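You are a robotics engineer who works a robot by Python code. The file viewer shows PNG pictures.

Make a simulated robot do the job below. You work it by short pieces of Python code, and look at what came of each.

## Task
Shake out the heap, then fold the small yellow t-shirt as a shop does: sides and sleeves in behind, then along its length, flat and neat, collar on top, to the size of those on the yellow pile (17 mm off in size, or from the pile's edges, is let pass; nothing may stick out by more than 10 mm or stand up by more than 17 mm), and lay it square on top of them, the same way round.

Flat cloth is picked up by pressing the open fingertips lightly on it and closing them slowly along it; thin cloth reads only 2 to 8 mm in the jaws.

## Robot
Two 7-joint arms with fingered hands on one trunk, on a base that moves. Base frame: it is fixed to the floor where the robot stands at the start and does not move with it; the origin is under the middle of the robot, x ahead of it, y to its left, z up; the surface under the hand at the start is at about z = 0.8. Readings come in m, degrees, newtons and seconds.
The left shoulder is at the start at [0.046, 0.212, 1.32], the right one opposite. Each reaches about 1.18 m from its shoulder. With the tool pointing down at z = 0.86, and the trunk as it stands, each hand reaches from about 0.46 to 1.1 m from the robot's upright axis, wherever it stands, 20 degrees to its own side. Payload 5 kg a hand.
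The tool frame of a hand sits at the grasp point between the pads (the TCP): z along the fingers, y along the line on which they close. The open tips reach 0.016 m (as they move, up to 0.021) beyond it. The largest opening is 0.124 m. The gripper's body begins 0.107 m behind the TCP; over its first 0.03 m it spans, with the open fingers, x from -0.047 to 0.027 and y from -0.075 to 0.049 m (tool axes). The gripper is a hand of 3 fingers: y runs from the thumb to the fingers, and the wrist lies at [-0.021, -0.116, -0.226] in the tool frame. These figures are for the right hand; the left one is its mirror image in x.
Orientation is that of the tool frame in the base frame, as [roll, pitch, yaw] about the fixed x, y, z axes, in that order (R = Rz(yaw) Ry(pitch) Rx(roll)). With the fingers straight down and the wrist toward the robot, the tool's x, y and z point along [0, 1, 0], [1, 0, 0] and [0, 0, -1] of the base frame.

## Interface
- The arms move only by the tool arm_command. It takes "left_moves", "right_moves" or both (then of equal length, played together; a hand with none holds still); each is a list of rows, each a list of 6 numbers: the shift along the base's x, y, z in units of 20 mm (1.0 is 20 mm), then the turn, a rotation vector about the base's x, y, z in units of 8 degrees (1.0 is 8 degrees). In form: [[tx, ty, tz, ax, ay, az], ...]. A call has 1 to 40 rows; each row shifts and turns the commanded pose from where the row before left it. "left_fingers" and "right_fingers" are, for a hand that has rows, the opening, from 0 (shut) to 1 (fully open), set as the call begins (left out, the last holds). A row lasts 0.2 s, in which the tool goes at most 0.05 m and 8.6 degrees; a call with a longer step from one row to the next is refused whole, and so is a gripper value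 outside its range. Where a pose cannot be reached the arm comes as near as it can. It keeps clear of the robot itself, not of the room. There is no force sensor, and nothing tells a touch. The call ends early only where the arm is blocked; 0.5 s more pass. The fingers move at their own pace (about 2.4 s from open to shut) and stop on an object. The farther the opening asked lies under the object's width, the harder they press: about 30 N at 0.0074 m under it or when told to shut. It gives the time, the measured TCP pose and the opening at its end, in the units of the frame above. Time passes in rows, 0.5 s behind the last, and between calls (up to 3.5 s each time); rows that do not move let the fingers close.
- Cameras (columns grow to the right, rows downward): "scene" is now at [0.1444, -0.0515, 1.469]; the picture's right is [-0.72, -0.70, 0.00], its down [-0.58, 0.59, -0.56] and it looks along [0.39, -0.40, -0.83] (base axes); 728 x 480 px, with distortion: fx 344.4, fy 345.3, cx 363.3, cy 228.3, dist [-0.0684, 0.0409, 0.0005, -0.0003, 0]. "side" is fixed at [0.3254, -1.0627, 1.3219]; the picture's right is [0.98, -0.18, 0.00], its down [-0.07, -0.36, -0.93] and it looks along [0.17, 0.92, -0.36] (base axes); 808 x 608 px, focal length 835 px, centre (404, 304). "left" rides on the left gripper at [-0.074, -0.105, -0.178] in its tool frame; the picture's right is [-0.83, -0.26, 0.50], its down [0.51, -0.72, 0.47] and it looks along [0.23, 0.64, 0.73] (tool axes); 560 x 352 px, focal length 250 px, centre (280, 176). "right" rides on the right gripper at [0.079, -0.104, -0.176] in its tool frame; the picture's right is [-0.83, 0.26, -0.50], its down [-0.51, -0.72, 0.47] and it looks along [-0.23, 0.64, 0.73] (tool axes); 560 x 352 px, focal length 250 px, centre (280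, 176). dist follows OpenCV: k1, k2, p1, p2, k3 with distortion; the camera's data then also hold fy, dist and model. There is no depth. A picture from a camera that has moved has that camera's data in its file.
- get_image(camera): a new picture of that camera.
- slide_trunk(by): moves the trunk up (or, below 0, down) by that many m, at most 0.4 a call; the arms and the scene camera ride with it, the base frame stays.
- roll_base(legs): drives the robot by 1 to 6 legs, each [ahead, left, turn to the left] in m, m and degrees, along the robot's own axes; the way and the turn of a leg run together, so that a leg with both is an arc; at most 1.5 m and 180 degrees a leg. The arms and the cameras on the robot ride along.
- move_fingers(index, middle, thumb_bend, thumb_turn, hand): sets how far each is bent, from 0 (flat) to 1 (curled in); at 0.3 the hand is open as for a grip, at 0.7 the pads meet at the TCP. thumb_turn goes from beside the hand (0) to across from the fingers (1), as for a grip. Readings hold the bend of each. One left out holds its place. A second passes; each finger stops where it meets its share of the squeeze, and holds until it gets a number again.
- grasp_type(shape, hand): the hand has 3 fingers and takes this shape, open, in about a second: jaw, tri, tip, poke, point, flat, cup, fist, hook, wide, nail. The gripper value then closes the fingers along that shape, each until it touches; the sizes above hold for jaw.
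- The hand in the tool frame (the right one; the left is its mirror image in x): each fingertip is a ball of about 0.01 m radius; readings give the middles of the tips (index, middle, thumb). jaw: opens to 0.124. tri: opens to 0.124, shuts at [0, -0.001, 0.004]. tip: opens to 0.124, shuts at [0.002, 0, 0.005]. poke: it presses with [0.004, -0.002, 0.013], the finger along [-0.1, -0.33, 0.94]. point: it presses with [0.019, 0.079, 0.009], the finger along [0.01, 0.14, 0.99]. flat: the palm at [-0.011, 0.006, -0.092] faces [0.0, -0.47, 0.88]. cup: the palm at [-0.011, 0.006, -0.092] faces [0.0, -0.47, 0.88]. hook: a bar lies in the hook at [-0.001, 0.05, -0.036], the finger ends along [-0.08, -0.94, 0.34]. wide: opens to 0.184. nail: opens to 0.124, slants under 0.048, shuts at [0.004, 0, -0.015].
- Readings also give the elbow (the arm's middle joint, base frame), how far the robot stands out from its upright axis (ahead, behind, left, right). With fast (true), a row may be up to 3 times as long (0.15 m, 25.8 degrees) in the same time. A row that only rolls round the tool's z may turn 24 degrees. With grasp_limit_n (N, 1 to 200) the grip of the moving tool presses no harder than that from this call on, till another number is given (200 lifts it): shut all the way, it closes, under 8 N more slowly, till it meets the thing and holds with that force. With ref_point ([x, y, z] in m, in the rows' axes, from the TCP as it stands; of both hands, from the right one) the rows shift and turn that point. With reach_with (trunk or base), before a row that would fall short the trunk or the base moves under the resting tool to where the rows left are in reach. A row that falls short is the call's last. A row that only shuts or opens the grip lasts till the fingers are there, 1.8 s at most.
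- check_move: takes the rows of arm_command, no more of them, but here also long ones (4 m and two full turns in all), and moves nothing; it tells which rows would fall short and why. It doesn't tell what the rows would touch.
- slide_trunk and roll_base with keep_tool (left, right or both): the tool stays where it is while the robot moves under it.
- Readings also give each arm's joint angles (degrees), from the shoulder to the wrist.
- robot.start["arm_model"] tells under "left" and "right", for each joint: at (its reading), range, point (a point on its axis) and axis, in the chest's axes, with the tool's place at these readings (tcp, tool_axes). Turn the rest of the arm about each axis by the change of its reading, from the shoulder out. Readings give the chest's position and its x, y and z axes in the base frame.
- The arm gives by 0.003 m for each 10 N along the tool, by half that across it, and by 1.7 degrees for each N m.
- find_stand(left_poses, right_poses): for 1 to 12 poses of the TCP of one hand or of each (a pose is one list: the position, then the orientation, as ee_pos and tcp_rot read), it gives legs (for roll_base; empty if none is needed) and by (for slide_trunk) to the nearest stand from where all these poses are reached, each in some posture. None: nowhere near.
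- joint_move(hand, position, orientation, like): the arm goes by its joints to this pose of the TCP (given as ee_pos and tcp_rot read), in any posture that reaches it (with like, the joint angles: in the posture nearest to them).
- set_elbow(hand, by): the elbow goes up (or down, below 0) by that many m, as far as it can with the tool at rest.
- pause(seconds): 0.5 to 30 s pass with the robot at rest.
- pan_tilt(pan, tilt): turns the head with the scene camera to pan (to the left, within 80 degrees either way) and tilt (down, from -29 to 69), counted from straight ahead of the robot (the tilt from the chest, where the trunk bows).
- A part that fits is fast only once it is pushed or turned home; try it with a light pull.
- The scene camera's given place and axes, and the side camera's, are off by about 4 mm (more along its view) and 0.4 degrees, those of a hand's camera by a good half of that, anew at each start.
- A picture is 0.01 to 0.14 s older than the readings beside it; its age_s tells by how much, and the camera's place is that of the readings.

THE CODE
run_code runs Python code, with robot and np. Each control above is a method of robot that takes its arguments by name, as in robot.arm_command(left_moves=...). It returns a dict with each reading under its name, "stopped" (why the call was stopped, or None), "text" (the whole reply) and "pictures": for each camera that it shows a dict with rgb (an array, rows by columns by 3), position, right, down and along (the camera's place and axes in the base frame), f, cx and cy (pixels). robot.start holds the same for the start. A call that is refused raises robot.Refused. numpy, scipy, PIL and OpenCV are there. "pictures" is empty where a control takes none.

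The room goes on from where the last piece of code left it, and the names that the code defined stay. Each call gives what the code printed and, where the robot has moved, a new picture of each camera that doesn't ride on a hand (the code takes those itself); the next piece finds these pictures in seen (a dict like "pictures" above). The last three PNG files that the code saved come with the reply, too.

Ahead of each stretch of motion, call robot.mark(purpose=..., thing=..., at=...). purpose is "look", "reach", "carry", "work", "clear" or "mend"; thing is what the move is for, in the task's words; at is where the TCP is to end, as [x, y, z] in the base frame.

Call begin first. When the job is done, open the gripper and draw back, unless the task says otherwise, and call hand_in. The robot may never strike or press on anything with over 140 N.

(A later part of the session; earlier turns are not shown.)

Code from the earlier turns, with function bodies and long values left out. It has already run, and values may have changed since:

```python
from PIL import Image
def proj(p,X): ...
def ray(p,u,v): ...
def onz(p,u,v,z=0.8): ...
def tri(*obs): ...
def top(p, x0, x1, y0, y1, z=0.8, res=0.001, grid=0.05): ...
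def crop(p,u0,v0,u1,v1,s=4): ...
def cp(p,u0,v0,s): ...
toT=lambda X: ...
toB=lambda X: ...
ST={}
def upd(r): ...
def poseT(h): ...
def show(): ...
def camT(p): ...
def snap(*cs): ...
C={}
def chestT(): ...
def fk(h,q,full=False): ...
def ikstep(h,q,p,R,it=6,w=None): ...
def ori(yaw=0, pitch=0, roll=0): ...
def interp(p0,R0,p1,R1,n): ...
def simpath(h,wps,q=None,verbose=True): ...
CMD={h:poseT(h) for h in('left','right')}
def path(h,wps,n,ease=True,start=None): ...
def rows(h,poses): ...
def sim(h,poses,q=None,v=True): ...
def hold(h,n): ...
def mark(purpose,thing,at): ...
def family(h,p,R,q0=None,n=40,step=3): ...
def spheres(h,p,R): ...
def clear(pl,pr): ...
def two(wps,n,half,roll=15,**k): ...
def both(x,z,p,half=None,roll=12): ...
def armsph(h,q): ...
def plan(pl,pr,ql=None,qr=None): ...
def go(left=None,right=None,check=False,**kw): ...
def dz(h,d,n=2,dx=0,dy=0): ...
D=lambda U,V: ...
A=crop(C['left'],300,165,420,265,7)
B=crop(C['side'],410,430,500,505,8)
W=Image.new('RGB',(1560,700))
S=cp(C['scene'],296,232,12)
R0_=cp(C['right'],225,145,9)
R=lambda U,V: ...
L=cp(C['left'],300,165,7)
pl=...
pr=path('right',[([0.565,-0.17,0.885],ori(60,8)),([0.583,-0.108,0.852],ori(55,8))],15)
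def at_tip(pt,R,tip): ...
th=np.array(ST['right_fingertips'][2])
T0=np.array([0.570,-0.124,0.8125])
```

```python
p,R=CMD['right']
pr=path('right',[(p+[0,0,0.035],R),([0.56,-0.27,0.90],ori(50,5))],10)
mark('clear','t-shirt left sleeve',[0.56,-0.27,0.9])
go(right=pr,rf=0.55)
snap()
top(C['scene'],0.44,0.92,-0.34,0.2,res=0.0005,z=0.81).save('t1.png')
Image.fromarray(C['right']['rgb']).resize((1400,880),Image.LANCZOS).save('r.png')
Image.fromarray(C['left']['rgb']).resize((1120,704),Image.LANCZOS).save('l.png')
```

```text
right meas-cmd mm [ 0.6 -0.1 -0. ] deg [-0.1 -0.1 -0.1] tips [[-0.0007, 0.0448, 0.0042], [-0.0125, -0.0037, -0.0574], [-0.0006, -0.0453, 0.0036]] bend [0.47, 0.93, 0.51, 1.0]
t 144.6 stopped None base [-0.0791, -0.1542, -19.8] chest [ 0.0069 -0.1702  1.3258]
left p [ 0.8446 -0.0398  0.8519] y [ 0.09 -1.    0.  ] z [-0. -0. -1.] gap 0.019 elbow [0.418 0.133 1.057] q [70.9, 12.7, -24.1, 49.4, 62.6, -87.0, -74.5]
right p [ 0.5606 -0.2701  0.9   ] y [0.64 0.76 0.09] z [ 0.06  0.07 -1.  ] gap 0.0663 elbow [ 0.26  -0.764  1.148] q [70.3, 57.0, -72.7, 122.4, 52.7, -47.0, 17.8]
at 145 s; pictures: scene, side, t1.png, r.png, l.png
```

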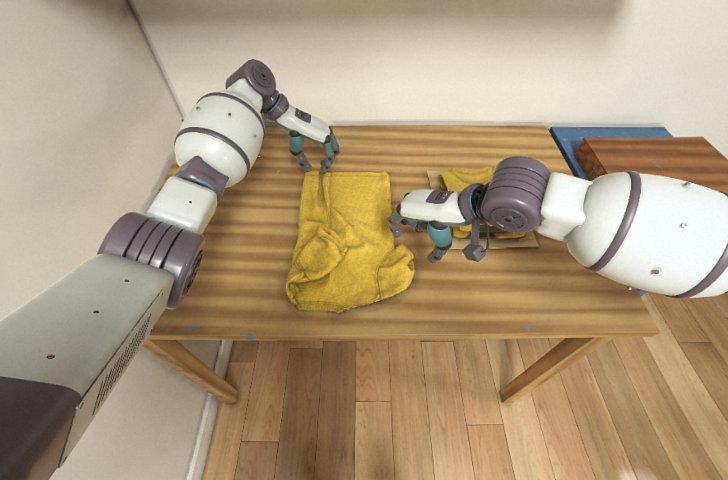

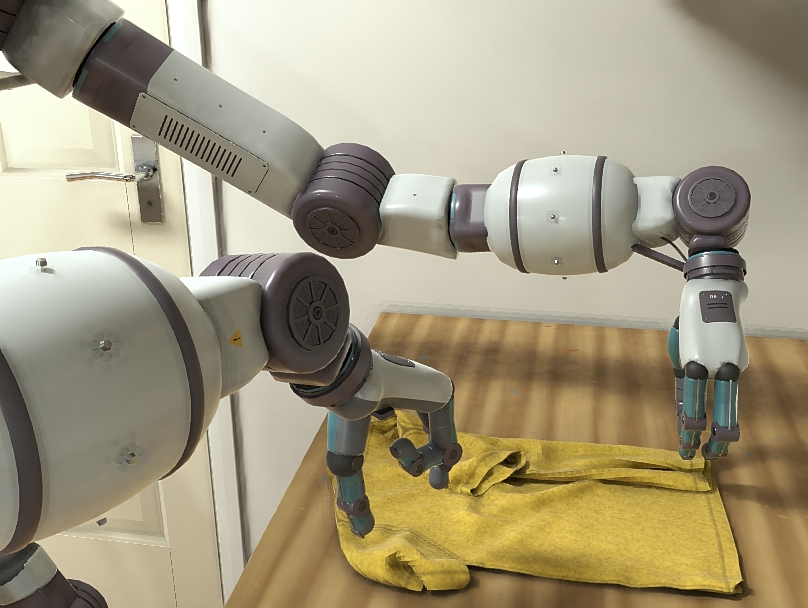

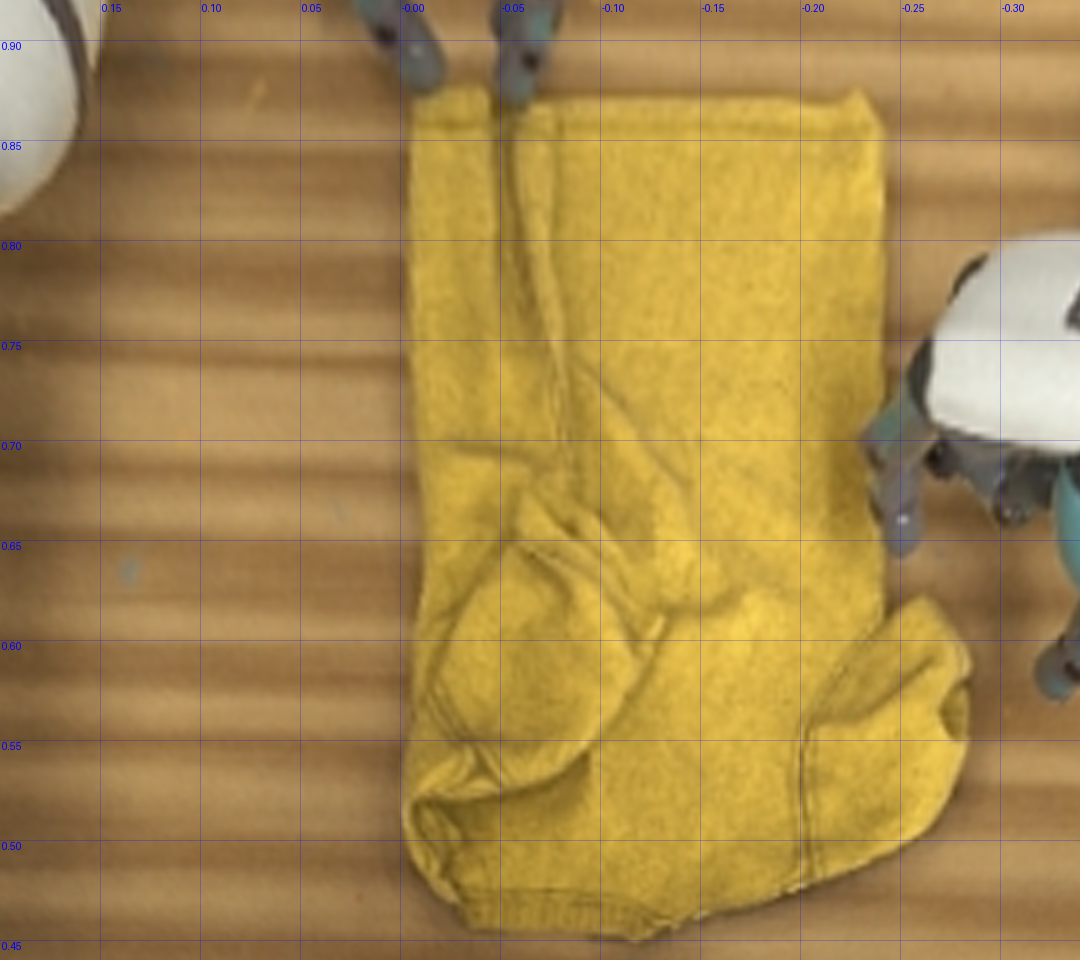

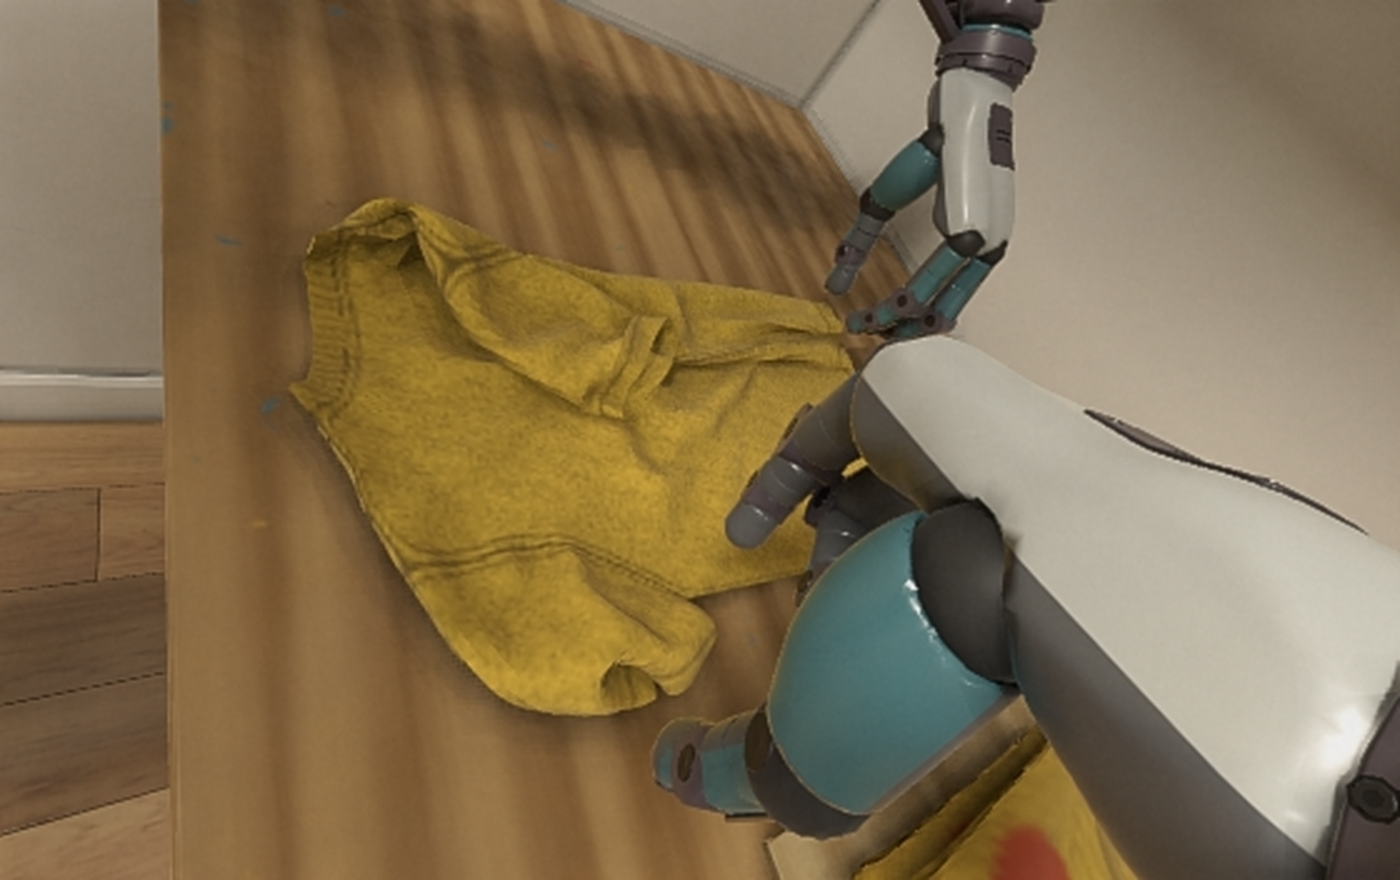

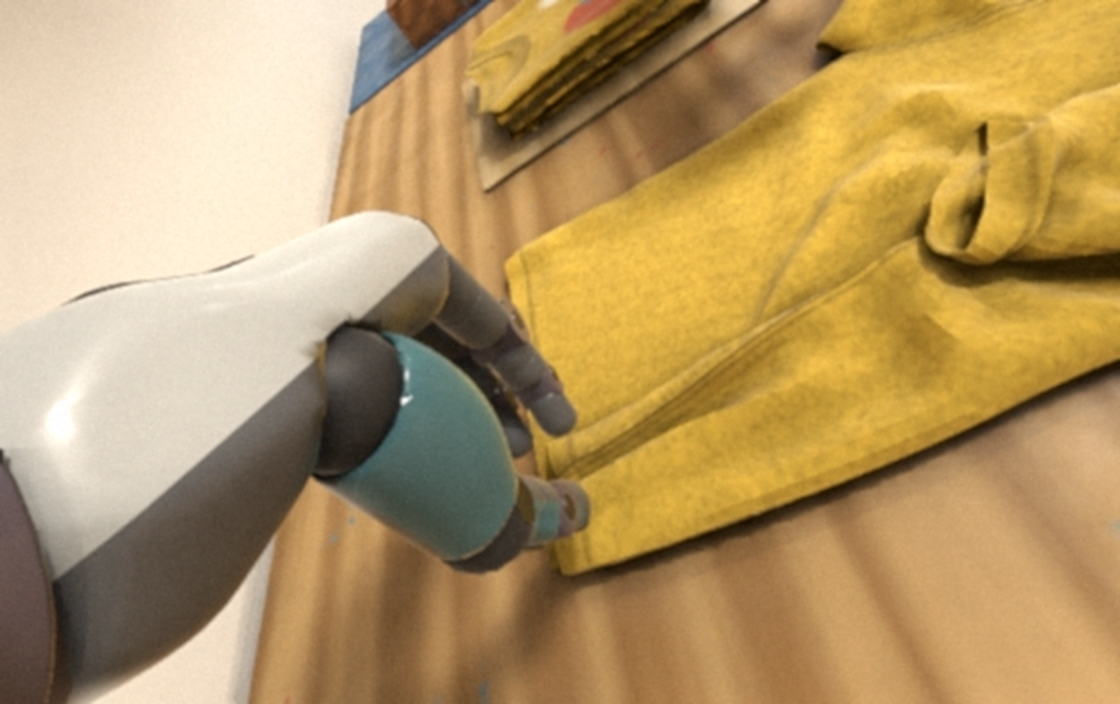

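```python
A=crop(C['scene'],280,220,360,315,8); B=crop(C['right'],115,70,290,190,5)
W=Image.new('RGB',(1520,760)); W.paste(A,(0,0)); W.paste(B,(640,0)); W.save('a.png')
crop(C['side'],340,395,560,520,6).save('b.png')
```

```text
at 145 s; pictures: a.png, b.png
```

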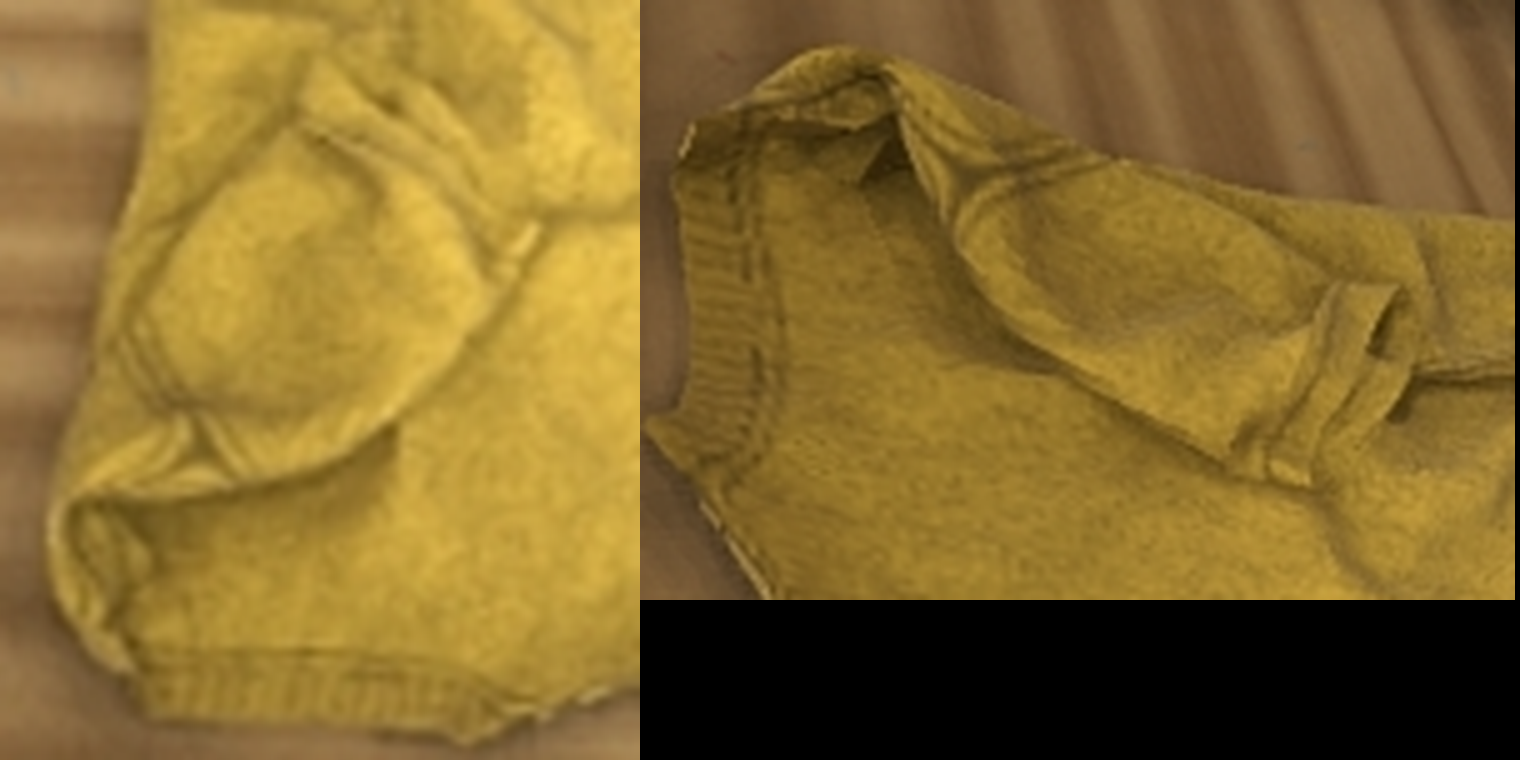

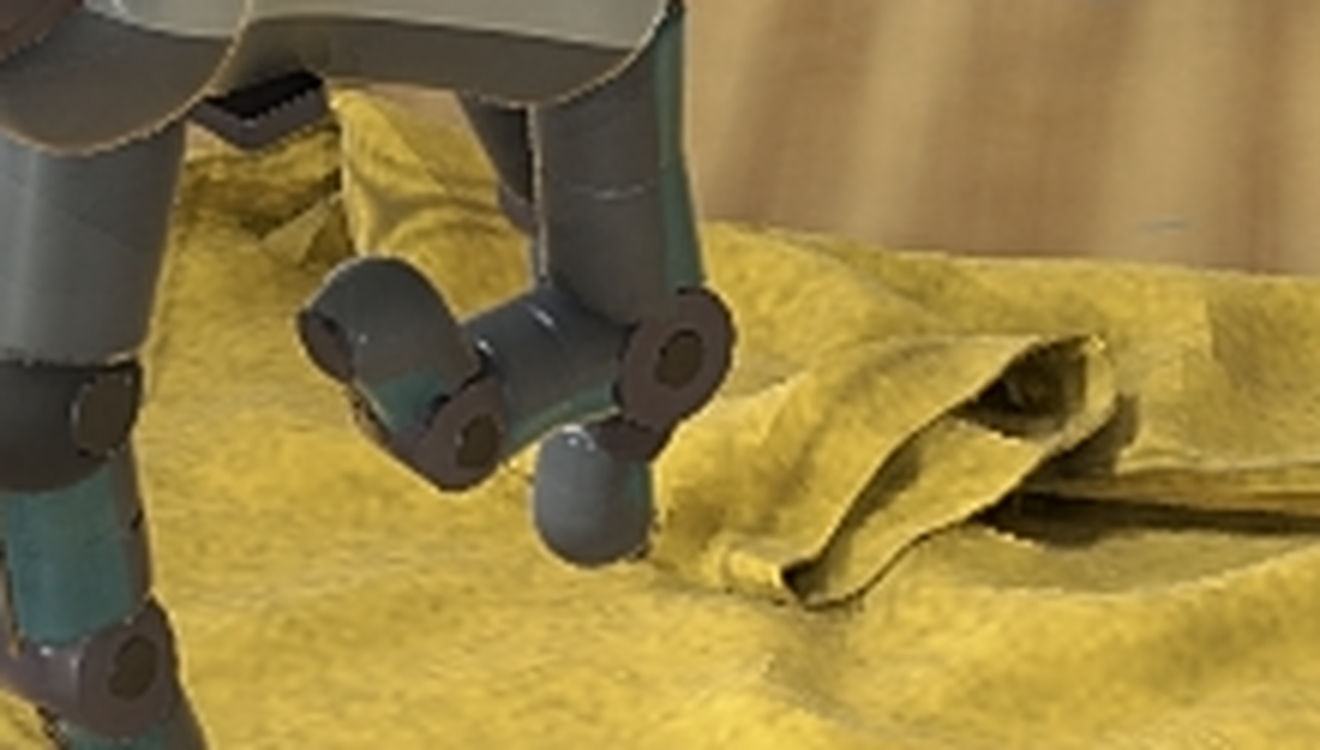

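```python
S=cp(C['scene'],280,220,8); R0_=cp(C['right'],115,70,5); R=lambda U,V:R0_(U-640,V); D=cp(C['side'],340,395,6)
print('corner',*tri(S(542,225),R(1312,487),D(805,598)))
print('underarm',*tri(S(325,62),R(1402,288),D(1095,340)))
print('shoulder tip',*tri(S(240,478),R(955,225)))
print('loop',*tri(S(95,498),R(890,68),D(335,92)))
def edge3d(pa,pts_a,pb,pts_b,n=200):
    B=np.array(pts_b,float); t=np.linspace(0,len(B)-1,n); Bi=np.stack([np.interp(t,np.arange(len(B)),B[:,k]) for k in(0,1)],1)
    for a in pts_a:
        best=min((tri(pa(*a),pb(*b)) for b in Bi),key=lambda r:np.abs(np.array(r[1])).sum()); print(a,best[0])
edge3d(S,[(320,460),(395,418),(450,355),(490,300)],R,[(955,230),(1000,315),(1080,380),(1160,425),(1235,472),(1312,487)])
```

```text
corner [ 0.6133 -0.1294  0.8081] [array([-1.4, -0.2]), array([1. , 2.9]), array([-1.3, -1.8])]
underarm [ 0.661  -0.0642  0.8271] [array([-1.2, -0.8]), array([0.1, 3. ]), array([-1.5, -2. ])]
shoulder tip [ 0.5173 -0.0553  0.8298] [array([-0.1, -0.7]), array([-1.1,  0.4])]
loop [ 0.5072 -0.017   0.8401] [array([-1.2, -1.5]), array([0.1, 3.7]), array([-2.1, -1.6])]
(320, 460) [ 0.5081 -0.0799  0.8533]
(395, 418) [ 0.5351 -0.0957  0.8283]
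(450, 355) [ 0.5599 -0.109   0.8209]
(490, 300) [ 0.5832 -0.1188  0.8128]
at 145 s; pictures: none, as the robot has not moved
```

```python
pr=path('right',[([0.57,-0.15,0.875],ori(62,6)),([0.574,-0.107,0.85],ori(65,6)),([0.574,-0.107,0.8245],ori(65,6))],12)
pl=path('left',[([0.845,-0.02,0.885],ori(-82,0)),([0.845,0.03,0.90],ori(-80,0))],12)
plan(pl,pr)
mark('mend','t-shirt left sleeve',[0.574,-0.107,0.8245])
go(left=pl,right=pr,rf=0.25,lf=0.25)
snap('right'); crop(C['right'],150,130,400,352,3).save('r0.png')
go(right=hold('right',6),rf=0)
snap('right'); crop(C['right'],150,130,400,352,3).save('r1.png')
go(right=path('right',[([0.57,-0.10,0.862],ori(65,6))],4))
snap()
Image.fromarray(C['right']['rgb']).resize((1120,704),Image.LANCZOS).save('r.png')
```

```text
arm-arm 0.180  maxY 0.243 elbowY 0.178 table 0.102 under shelf z 1.19 err 0.0000 q6 -90 
   ql [ 71.  18. -21.  55.  64. -90. -70.] qr [ 71.  37. -79. 108.  54. -44.   6.] elbows [0.41 0.18 1.06] [ 0.35 -0.64  1.08]
left meas-cmd mm [ 0.2  0.4 -0.4] deg [ 0.   0.  -0.3] tips [[-0.0079, 0.026, 0.0049], [0.0156, 0.0251, 0.0049], [-0.0004, -0.026, 0.0037]] bend [0.6, 0.6, 0.61, 1.0]
right meas-cmd mm [ 0.3  0.3 -0.4] deg [ 0.  -0.1 -0.2] tips [[0.0017, 0.0243, 0.0051], [-0.0125, -0.0037, -0.0574], [-0.0005, -0.0261, 0.004]] bend [0.59, 0.93, 0.6, 1.0]
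t 147.5 stopped None base [-0.0791, -0.1541, -19.8] chest [ 0.007  -0.1698  1.3262]
left p [0.8452 0.0304 0.8996] y [ 0.17 -0.99 -0.  ] z [-0.  0. -1.] gap 0.0281 elbow [0.408 0.177 1.064] q [70.7, 18.0, -21.2, 54.8, 63.5, -90.3, -70.3]
right p [ 0.5743 -0.1067  0.8241] y [0.42 0.9  0.11] z [ 0.05  0.1  -0.99] gap 0.0286 elbow [ 0.349 -0.642  1.078] q [70.9, 37.1, -79.3, 108.2, 53.5, -44.0, 6.2]
right meas-cmd mm [ 0.2 -0.  -0.9] deg [ 0.  -0.1 -0.2] tips [[0.0078, 0.0049, 0.005], [-0.0133, -0.0042, -0.0589], [-0.0002, -0.0105, 0.0041]] bend [0.69, 0.94, 0.7, 1.0]
t 149.2 stopped None base [-0.0791, -0.1542, -19.8] chest [ 0.0069 -0.1699  1.3262]
left p [0.8451 0.0301 0.8995] y [ 0.17 -0.99 -0.  ] z [-0.  0. -1.] gap 0.0281 elbow [0.408 0.177 1.064] q [70.7, 17.9, -21.2, 54.8, 63.5, -90.3, -70.3]
right p [ 0.5742 -0.107   0.8236] y [0.42 0.9  0.11] z [ 0.05  0.1  -0.99] gap 0.0 elbow [ 0.348 -0.642  1.078] q [70.8, 37.1, -79.3, 108.1, 53.4, -44.0, 6.2]
right meas-cmd mm [ 0.8  0.5 -0.4] deg [ 0.  -0.2 -0.1] tips [[0.0033, 0.0041, 0.0045], [-0.0131, -0.0029, -0.0709], [-0.0038, -0.01, 0.0033]] bend [0.7, 1.0, 0.7, 1.0]
t 151.3 stopped None base [-0.0791, -0.1542, -19.8] chest [ 0.007  -0.1699  1.3258]
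left p [0.8449 0.0302 0.8996] y [ 0.17 -0.99 -0.  ] z [-0.  0. -1.] gap 0.0281 elbow [0.408 0.177 1.064] q [70.8, 18.0, -21.2, 54.9, 63.5, -90.4, -70.2]
right p [ 0.5708 -0.0995  0.8616] y [0.42 0.9  0.11] z [ 0.05  0.09 -0.99] gap 0.0 elbow [ 0.359 -0.642  1.093] q [73.5, 37.2, -78.8, 111.1, 54.3, -47.0, 8.8]
at 152 s; pictures: scene, side, r0.png, r1.png, r.png
```

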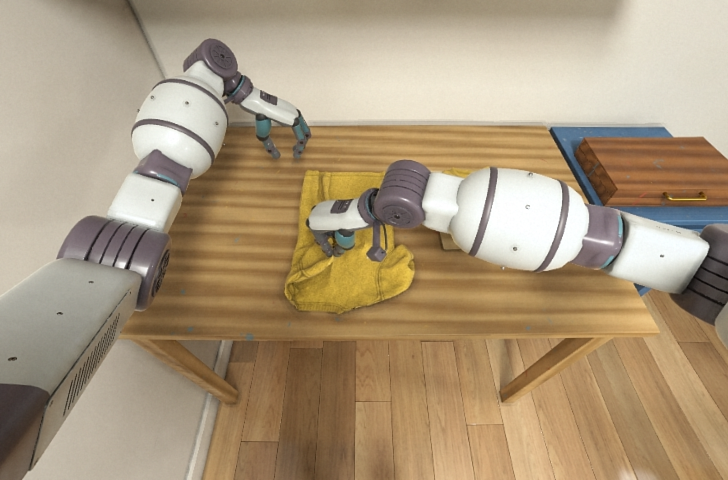

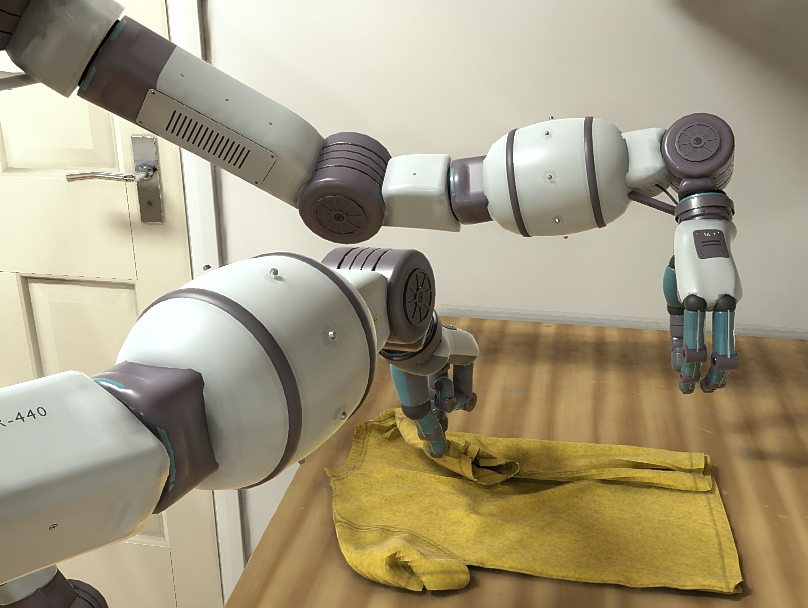

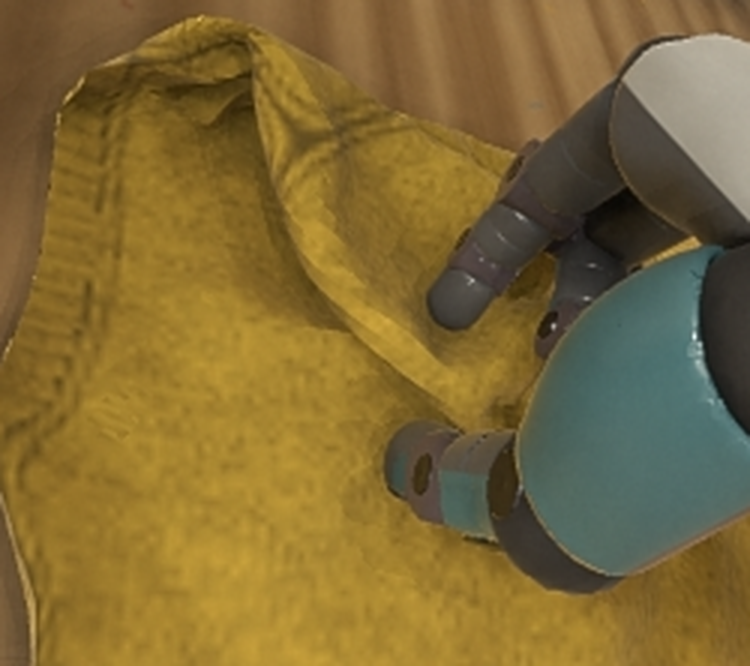

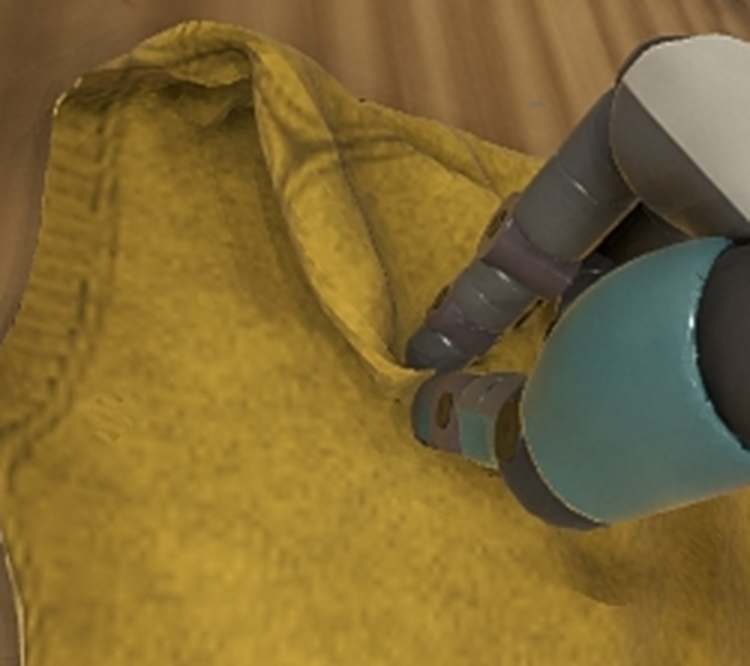

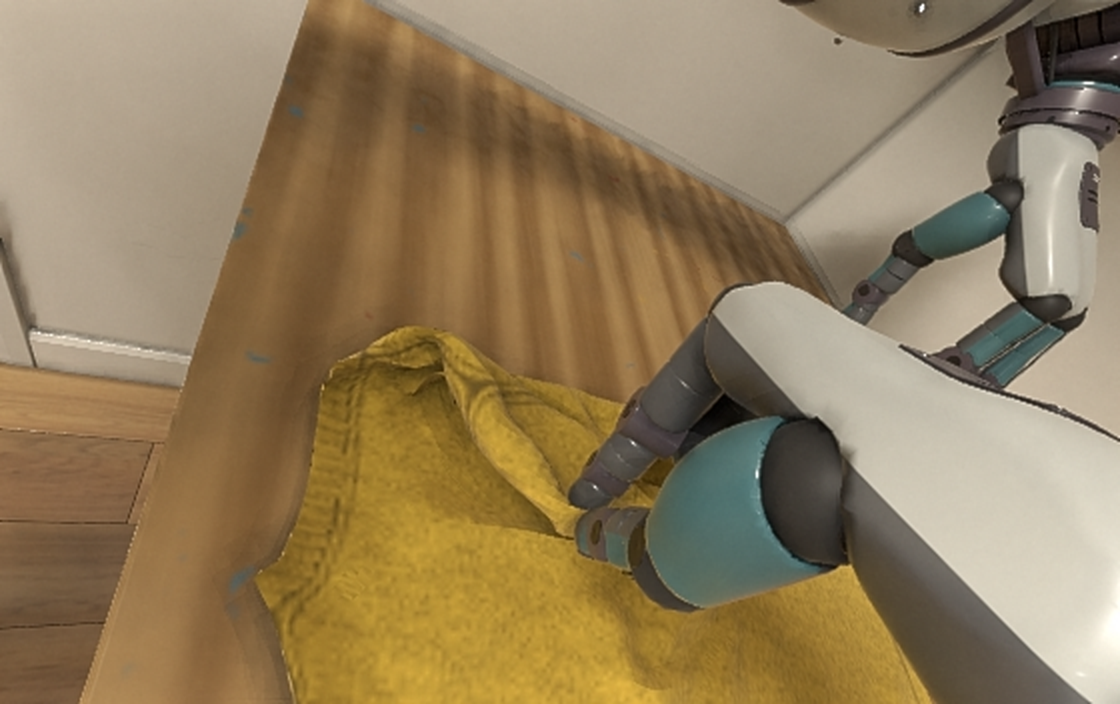

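```python
pr=path('right',[([0.556,-0.06,0.902],ori(65,8)),([0.54,0.02,0.922],ori(65,10)),([0.535,0.095,0.897],ori(65,10))],14)
pl=path('left',[([0.85,0.07,0.90],ori(-75,0))],14)
plan(pl,pr)
mark('mend','t-shirt left side',[0.535,0.095,0.897])
go(left=pl,right=pr)
snap()
top(C['scene'],0.44,0.92,-0.34,0.2,res=0.0005,z=0.81).save('t1.png')
Image.fromarray(C['left']['rgb']).resize((1120,704),Image.LANCZOS).save('l.png')
crop(C['side'],340,340,760,540,3).save('b.png')
```

```text
arm-arm 0.050  maxY 0.269 elbowY 0.196 table 0.147 under shelf z 1.19 err 0.0000 q6 -90 
   ql [ 70.  20. -20.  55.  63. -89. -68.] qr [ 73.  17. -79. 106.  40. -54.  23.] elbows [0.4  0.2  1.06] [ 0.41 -0.49  1.05]
left meas-cmd mm [ 0.8  0.3 -0.4] deg [-0.   0.1 -0.2] tips [[-0.0079, 0.026, 0.0049], [0.0156, 0.0251, 0.0049], [-0.0004, -0.026, 0.0037]] bend [0.6, 0.6, 0.61, 1.0]
right meas-cmd mm [-0.1  0.2 -1.5] deg [ 0.2 -0.1  0.1] tips [[0.0033, 0.0041, 0.0045], [-0.0131, -0.0029, -0.0709], [-0.0038, -0.01, 0.0033]] bend [0.7, 1.0, 0.7, 1.0]
t 154.8 stopped None base [-0.0791, -0.1541, -19.8] chest [ 0.007  -0.1699  1.3261]
left p [0.8508 0.0703 0.8996] y [ 0.26 -0.97  0.  ] z [-0. -0. -1.] gap 0.0281 elbow [0.403 0.195 1.066] q [70.5, 20.1, -19.5, 54.2, 63.2, -89.0, -68.7]
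right p [0.5349 0.0952 0.8955] y [0.41 0.89 0.18] z [ 0.07  0.16 -0.98] gap 0.0 elbow [ 0.408 -0.487  1.05 ] q [72.6, 16.8, -78.6, 106.3, 40.3, -54.1, 22.4]
at 155 s; pictures: scene, side, t1.png, l.png, b.png
```

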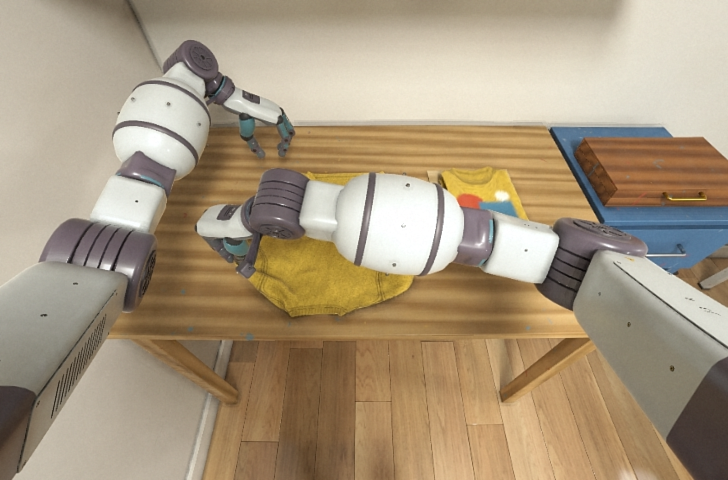

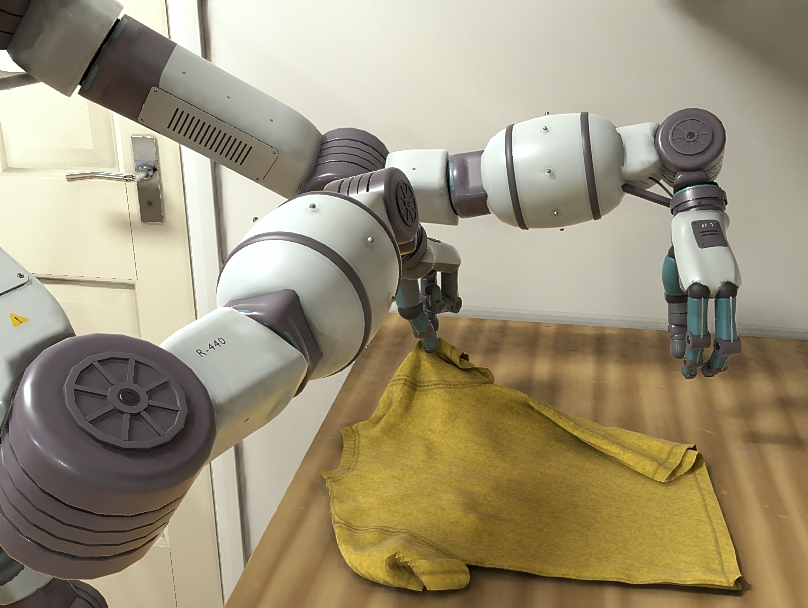

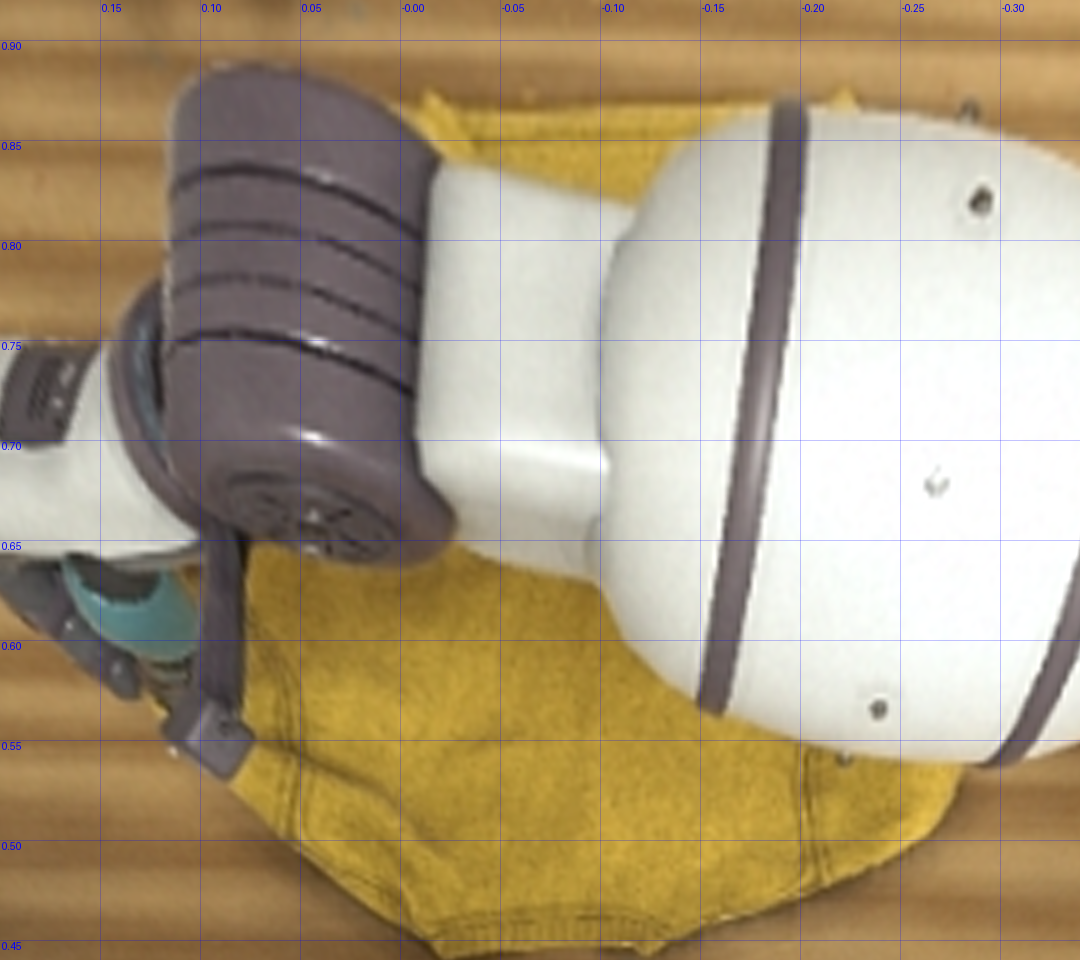

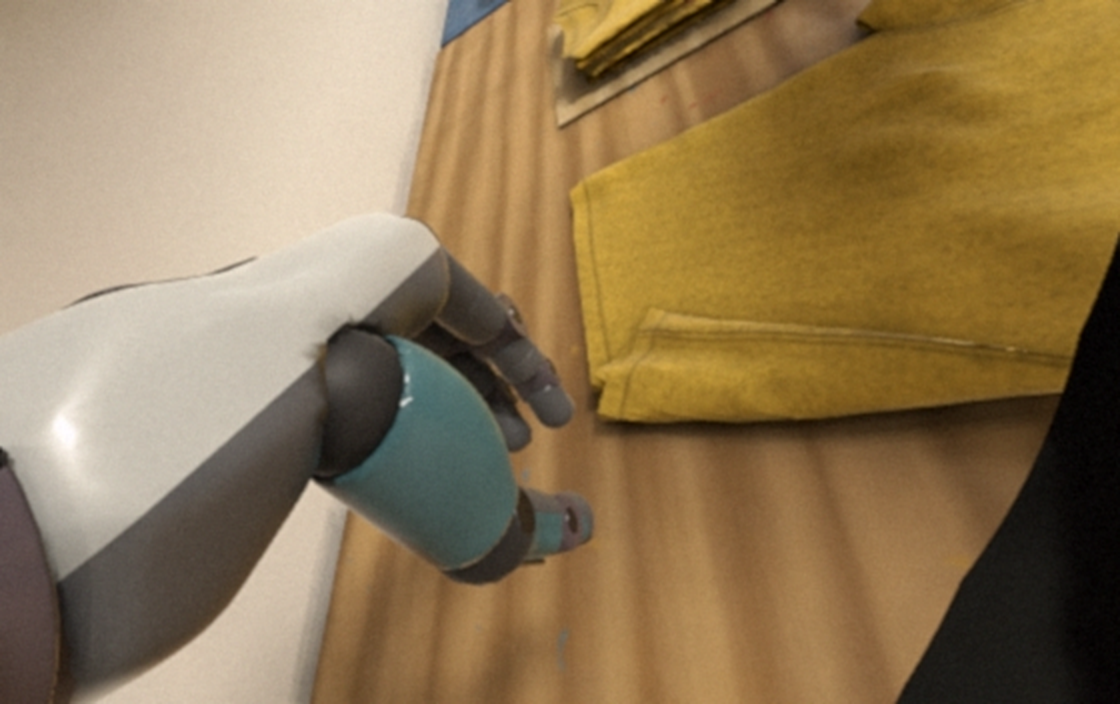

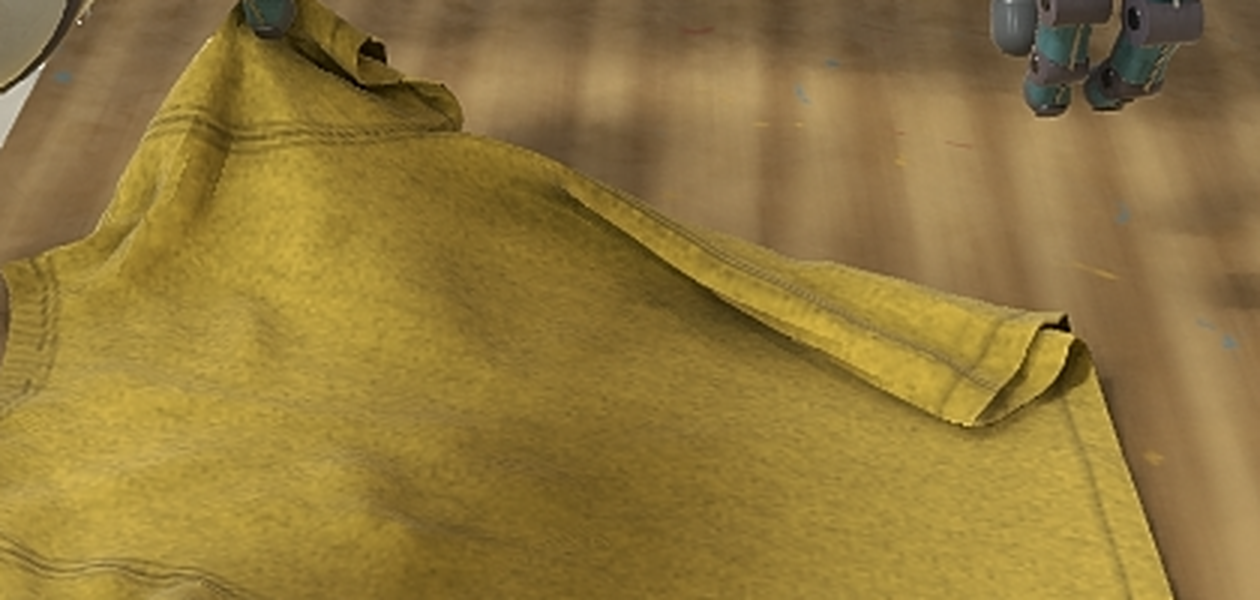

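```python
top(C['side'],0.42,0.92,-0.32,0.14,res=0.0005,z=0.803).save('t3.png')
top(C['left'],0.60,0.92,-0.32,0.14,res=0.0005,z=0.805).save('t2.png')
Image.fromarray(C['right']['rgb']).resize((1120,704),Image.LANCZOS).save('r.png')
D=cp(C['side'],340,340,3); L=cp(C['left'],0,0,2)
print('corner',*tri(D(972,424),L(652,309))); print('fold',*tri(D(1068,318),L(600,415))); print('seam',*tri(D(995,392),L(638,332)))
```

```text
corner [ 0.8192 -0.0655  0.8035] [array([ 0.1, -0.1]), array([ 0.1, -0. ])]
fold [0.8637 0.0076 0.8095] [array([ 0.4, -0.2]), array([ 0.3, -0. ])]
seam [ 0.83   -0.0475  0.8071] [array([ 0.8, -0.2]), array([ 0.7, -0.1])]
at 155 s; pictures: t3.png, t2.png, r.png
```

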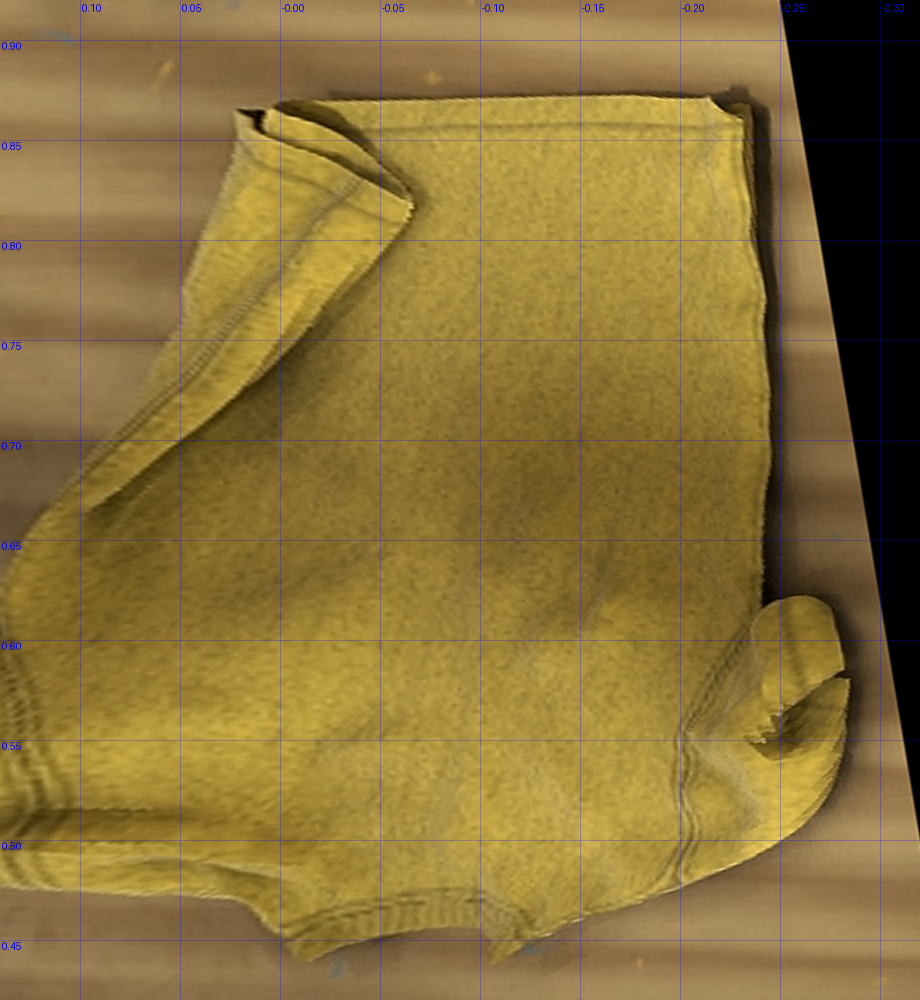

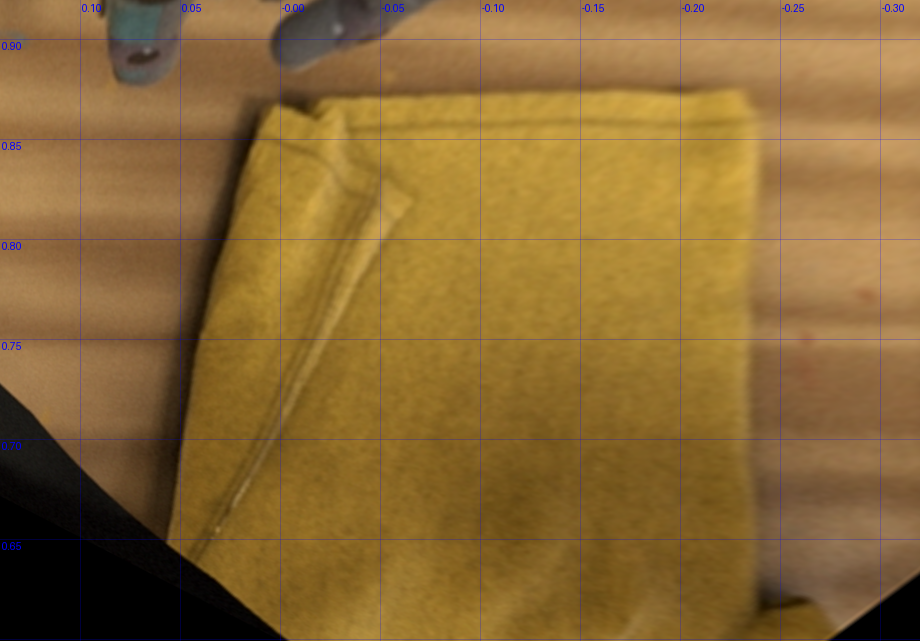

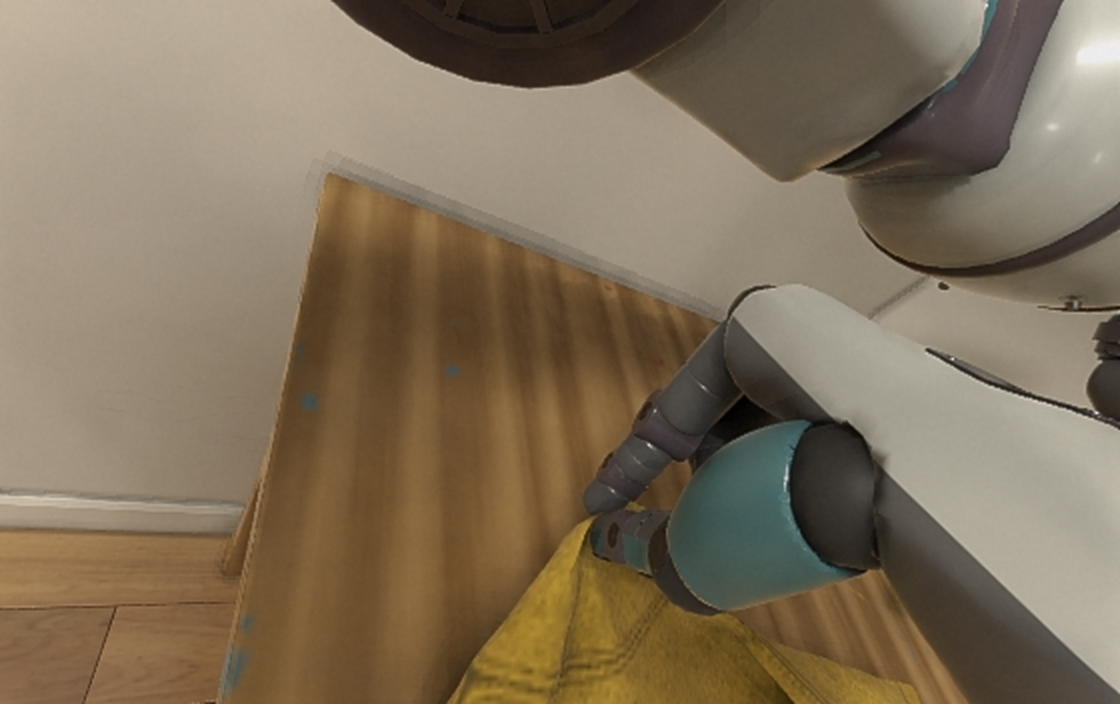

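```python
pr=path('right',[([0.535,0.03,0.912],ori(63,12)),([0.533,-0.035,0.898],ori(58,17)),([0.531,-0.075,0.858],ori(52,22))],14)
plan(hold('left',14),pr)
mark('work','t-shirt left side and sleeve',[0.53,-0.092,0.83])
go(right=pr)
snap()
top(C['scene'],0.42,0.92,-0.32,0.14,res=0.0005,z=0.81).save('t1.png')
Image.fromarray(C['left']['rgb']).resize((1120,704),Image.LANCZOS).save('l.png')
Image.fromarray(C['right']['rgb']).resize((1120,704),Image.LANCZOS).save('r.png')
```

```text
arm-arm 0.053  maxY 0.269 elbowY 0.196 table 0.122 under shelf z 1.19 err 0.0000 q6 -89 
   ql [ 70.  20. -19.  55.  63. -89. -68.] qr [ 55.  38. -70. 120.  20. -41.  32.] elbows [0.4  0.2  1.06] [ 0.27 -0.65  1.01]
right meas-cmd mm [ 0.   0.3 -0.1] deg [-0.1 -0.   0.3] tips [[0.0033, 0.0041, 0.0045], [-0.0131, -0.0029, -0.0709], [-0.005, -0.0104, 0.0025]] bend [0.7, 1.0, 0.7, 1.0]
t 158.4 stopped None base [-0.0791, -0.1542, -19.8] chest [ 0.0068 -0.17    1.3263]
left p [0.8507 0.0701 0.9001] y [ 0.26 -0.97  0.  ] z [-0. -0. -1.] gap 0.0281 elbow [0.403 0.195 1.066] q [70.5, 20.1, -19.5, 54.2, 63.2, -89.0, -68.6]
right p [ 0.531  -0.0747  0.8579] y [0.57 0.73 0.37] z [ 0.23  0.29 -0.93] gap 0.0 elbow [ 0.273 -0.653  1.011] q [55.5, 38.5, -70.4, 120.2, 20.3, -40.8, 31.8]
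at 159 s; pictures: scene, side, t1.png, l.png, r.png
```

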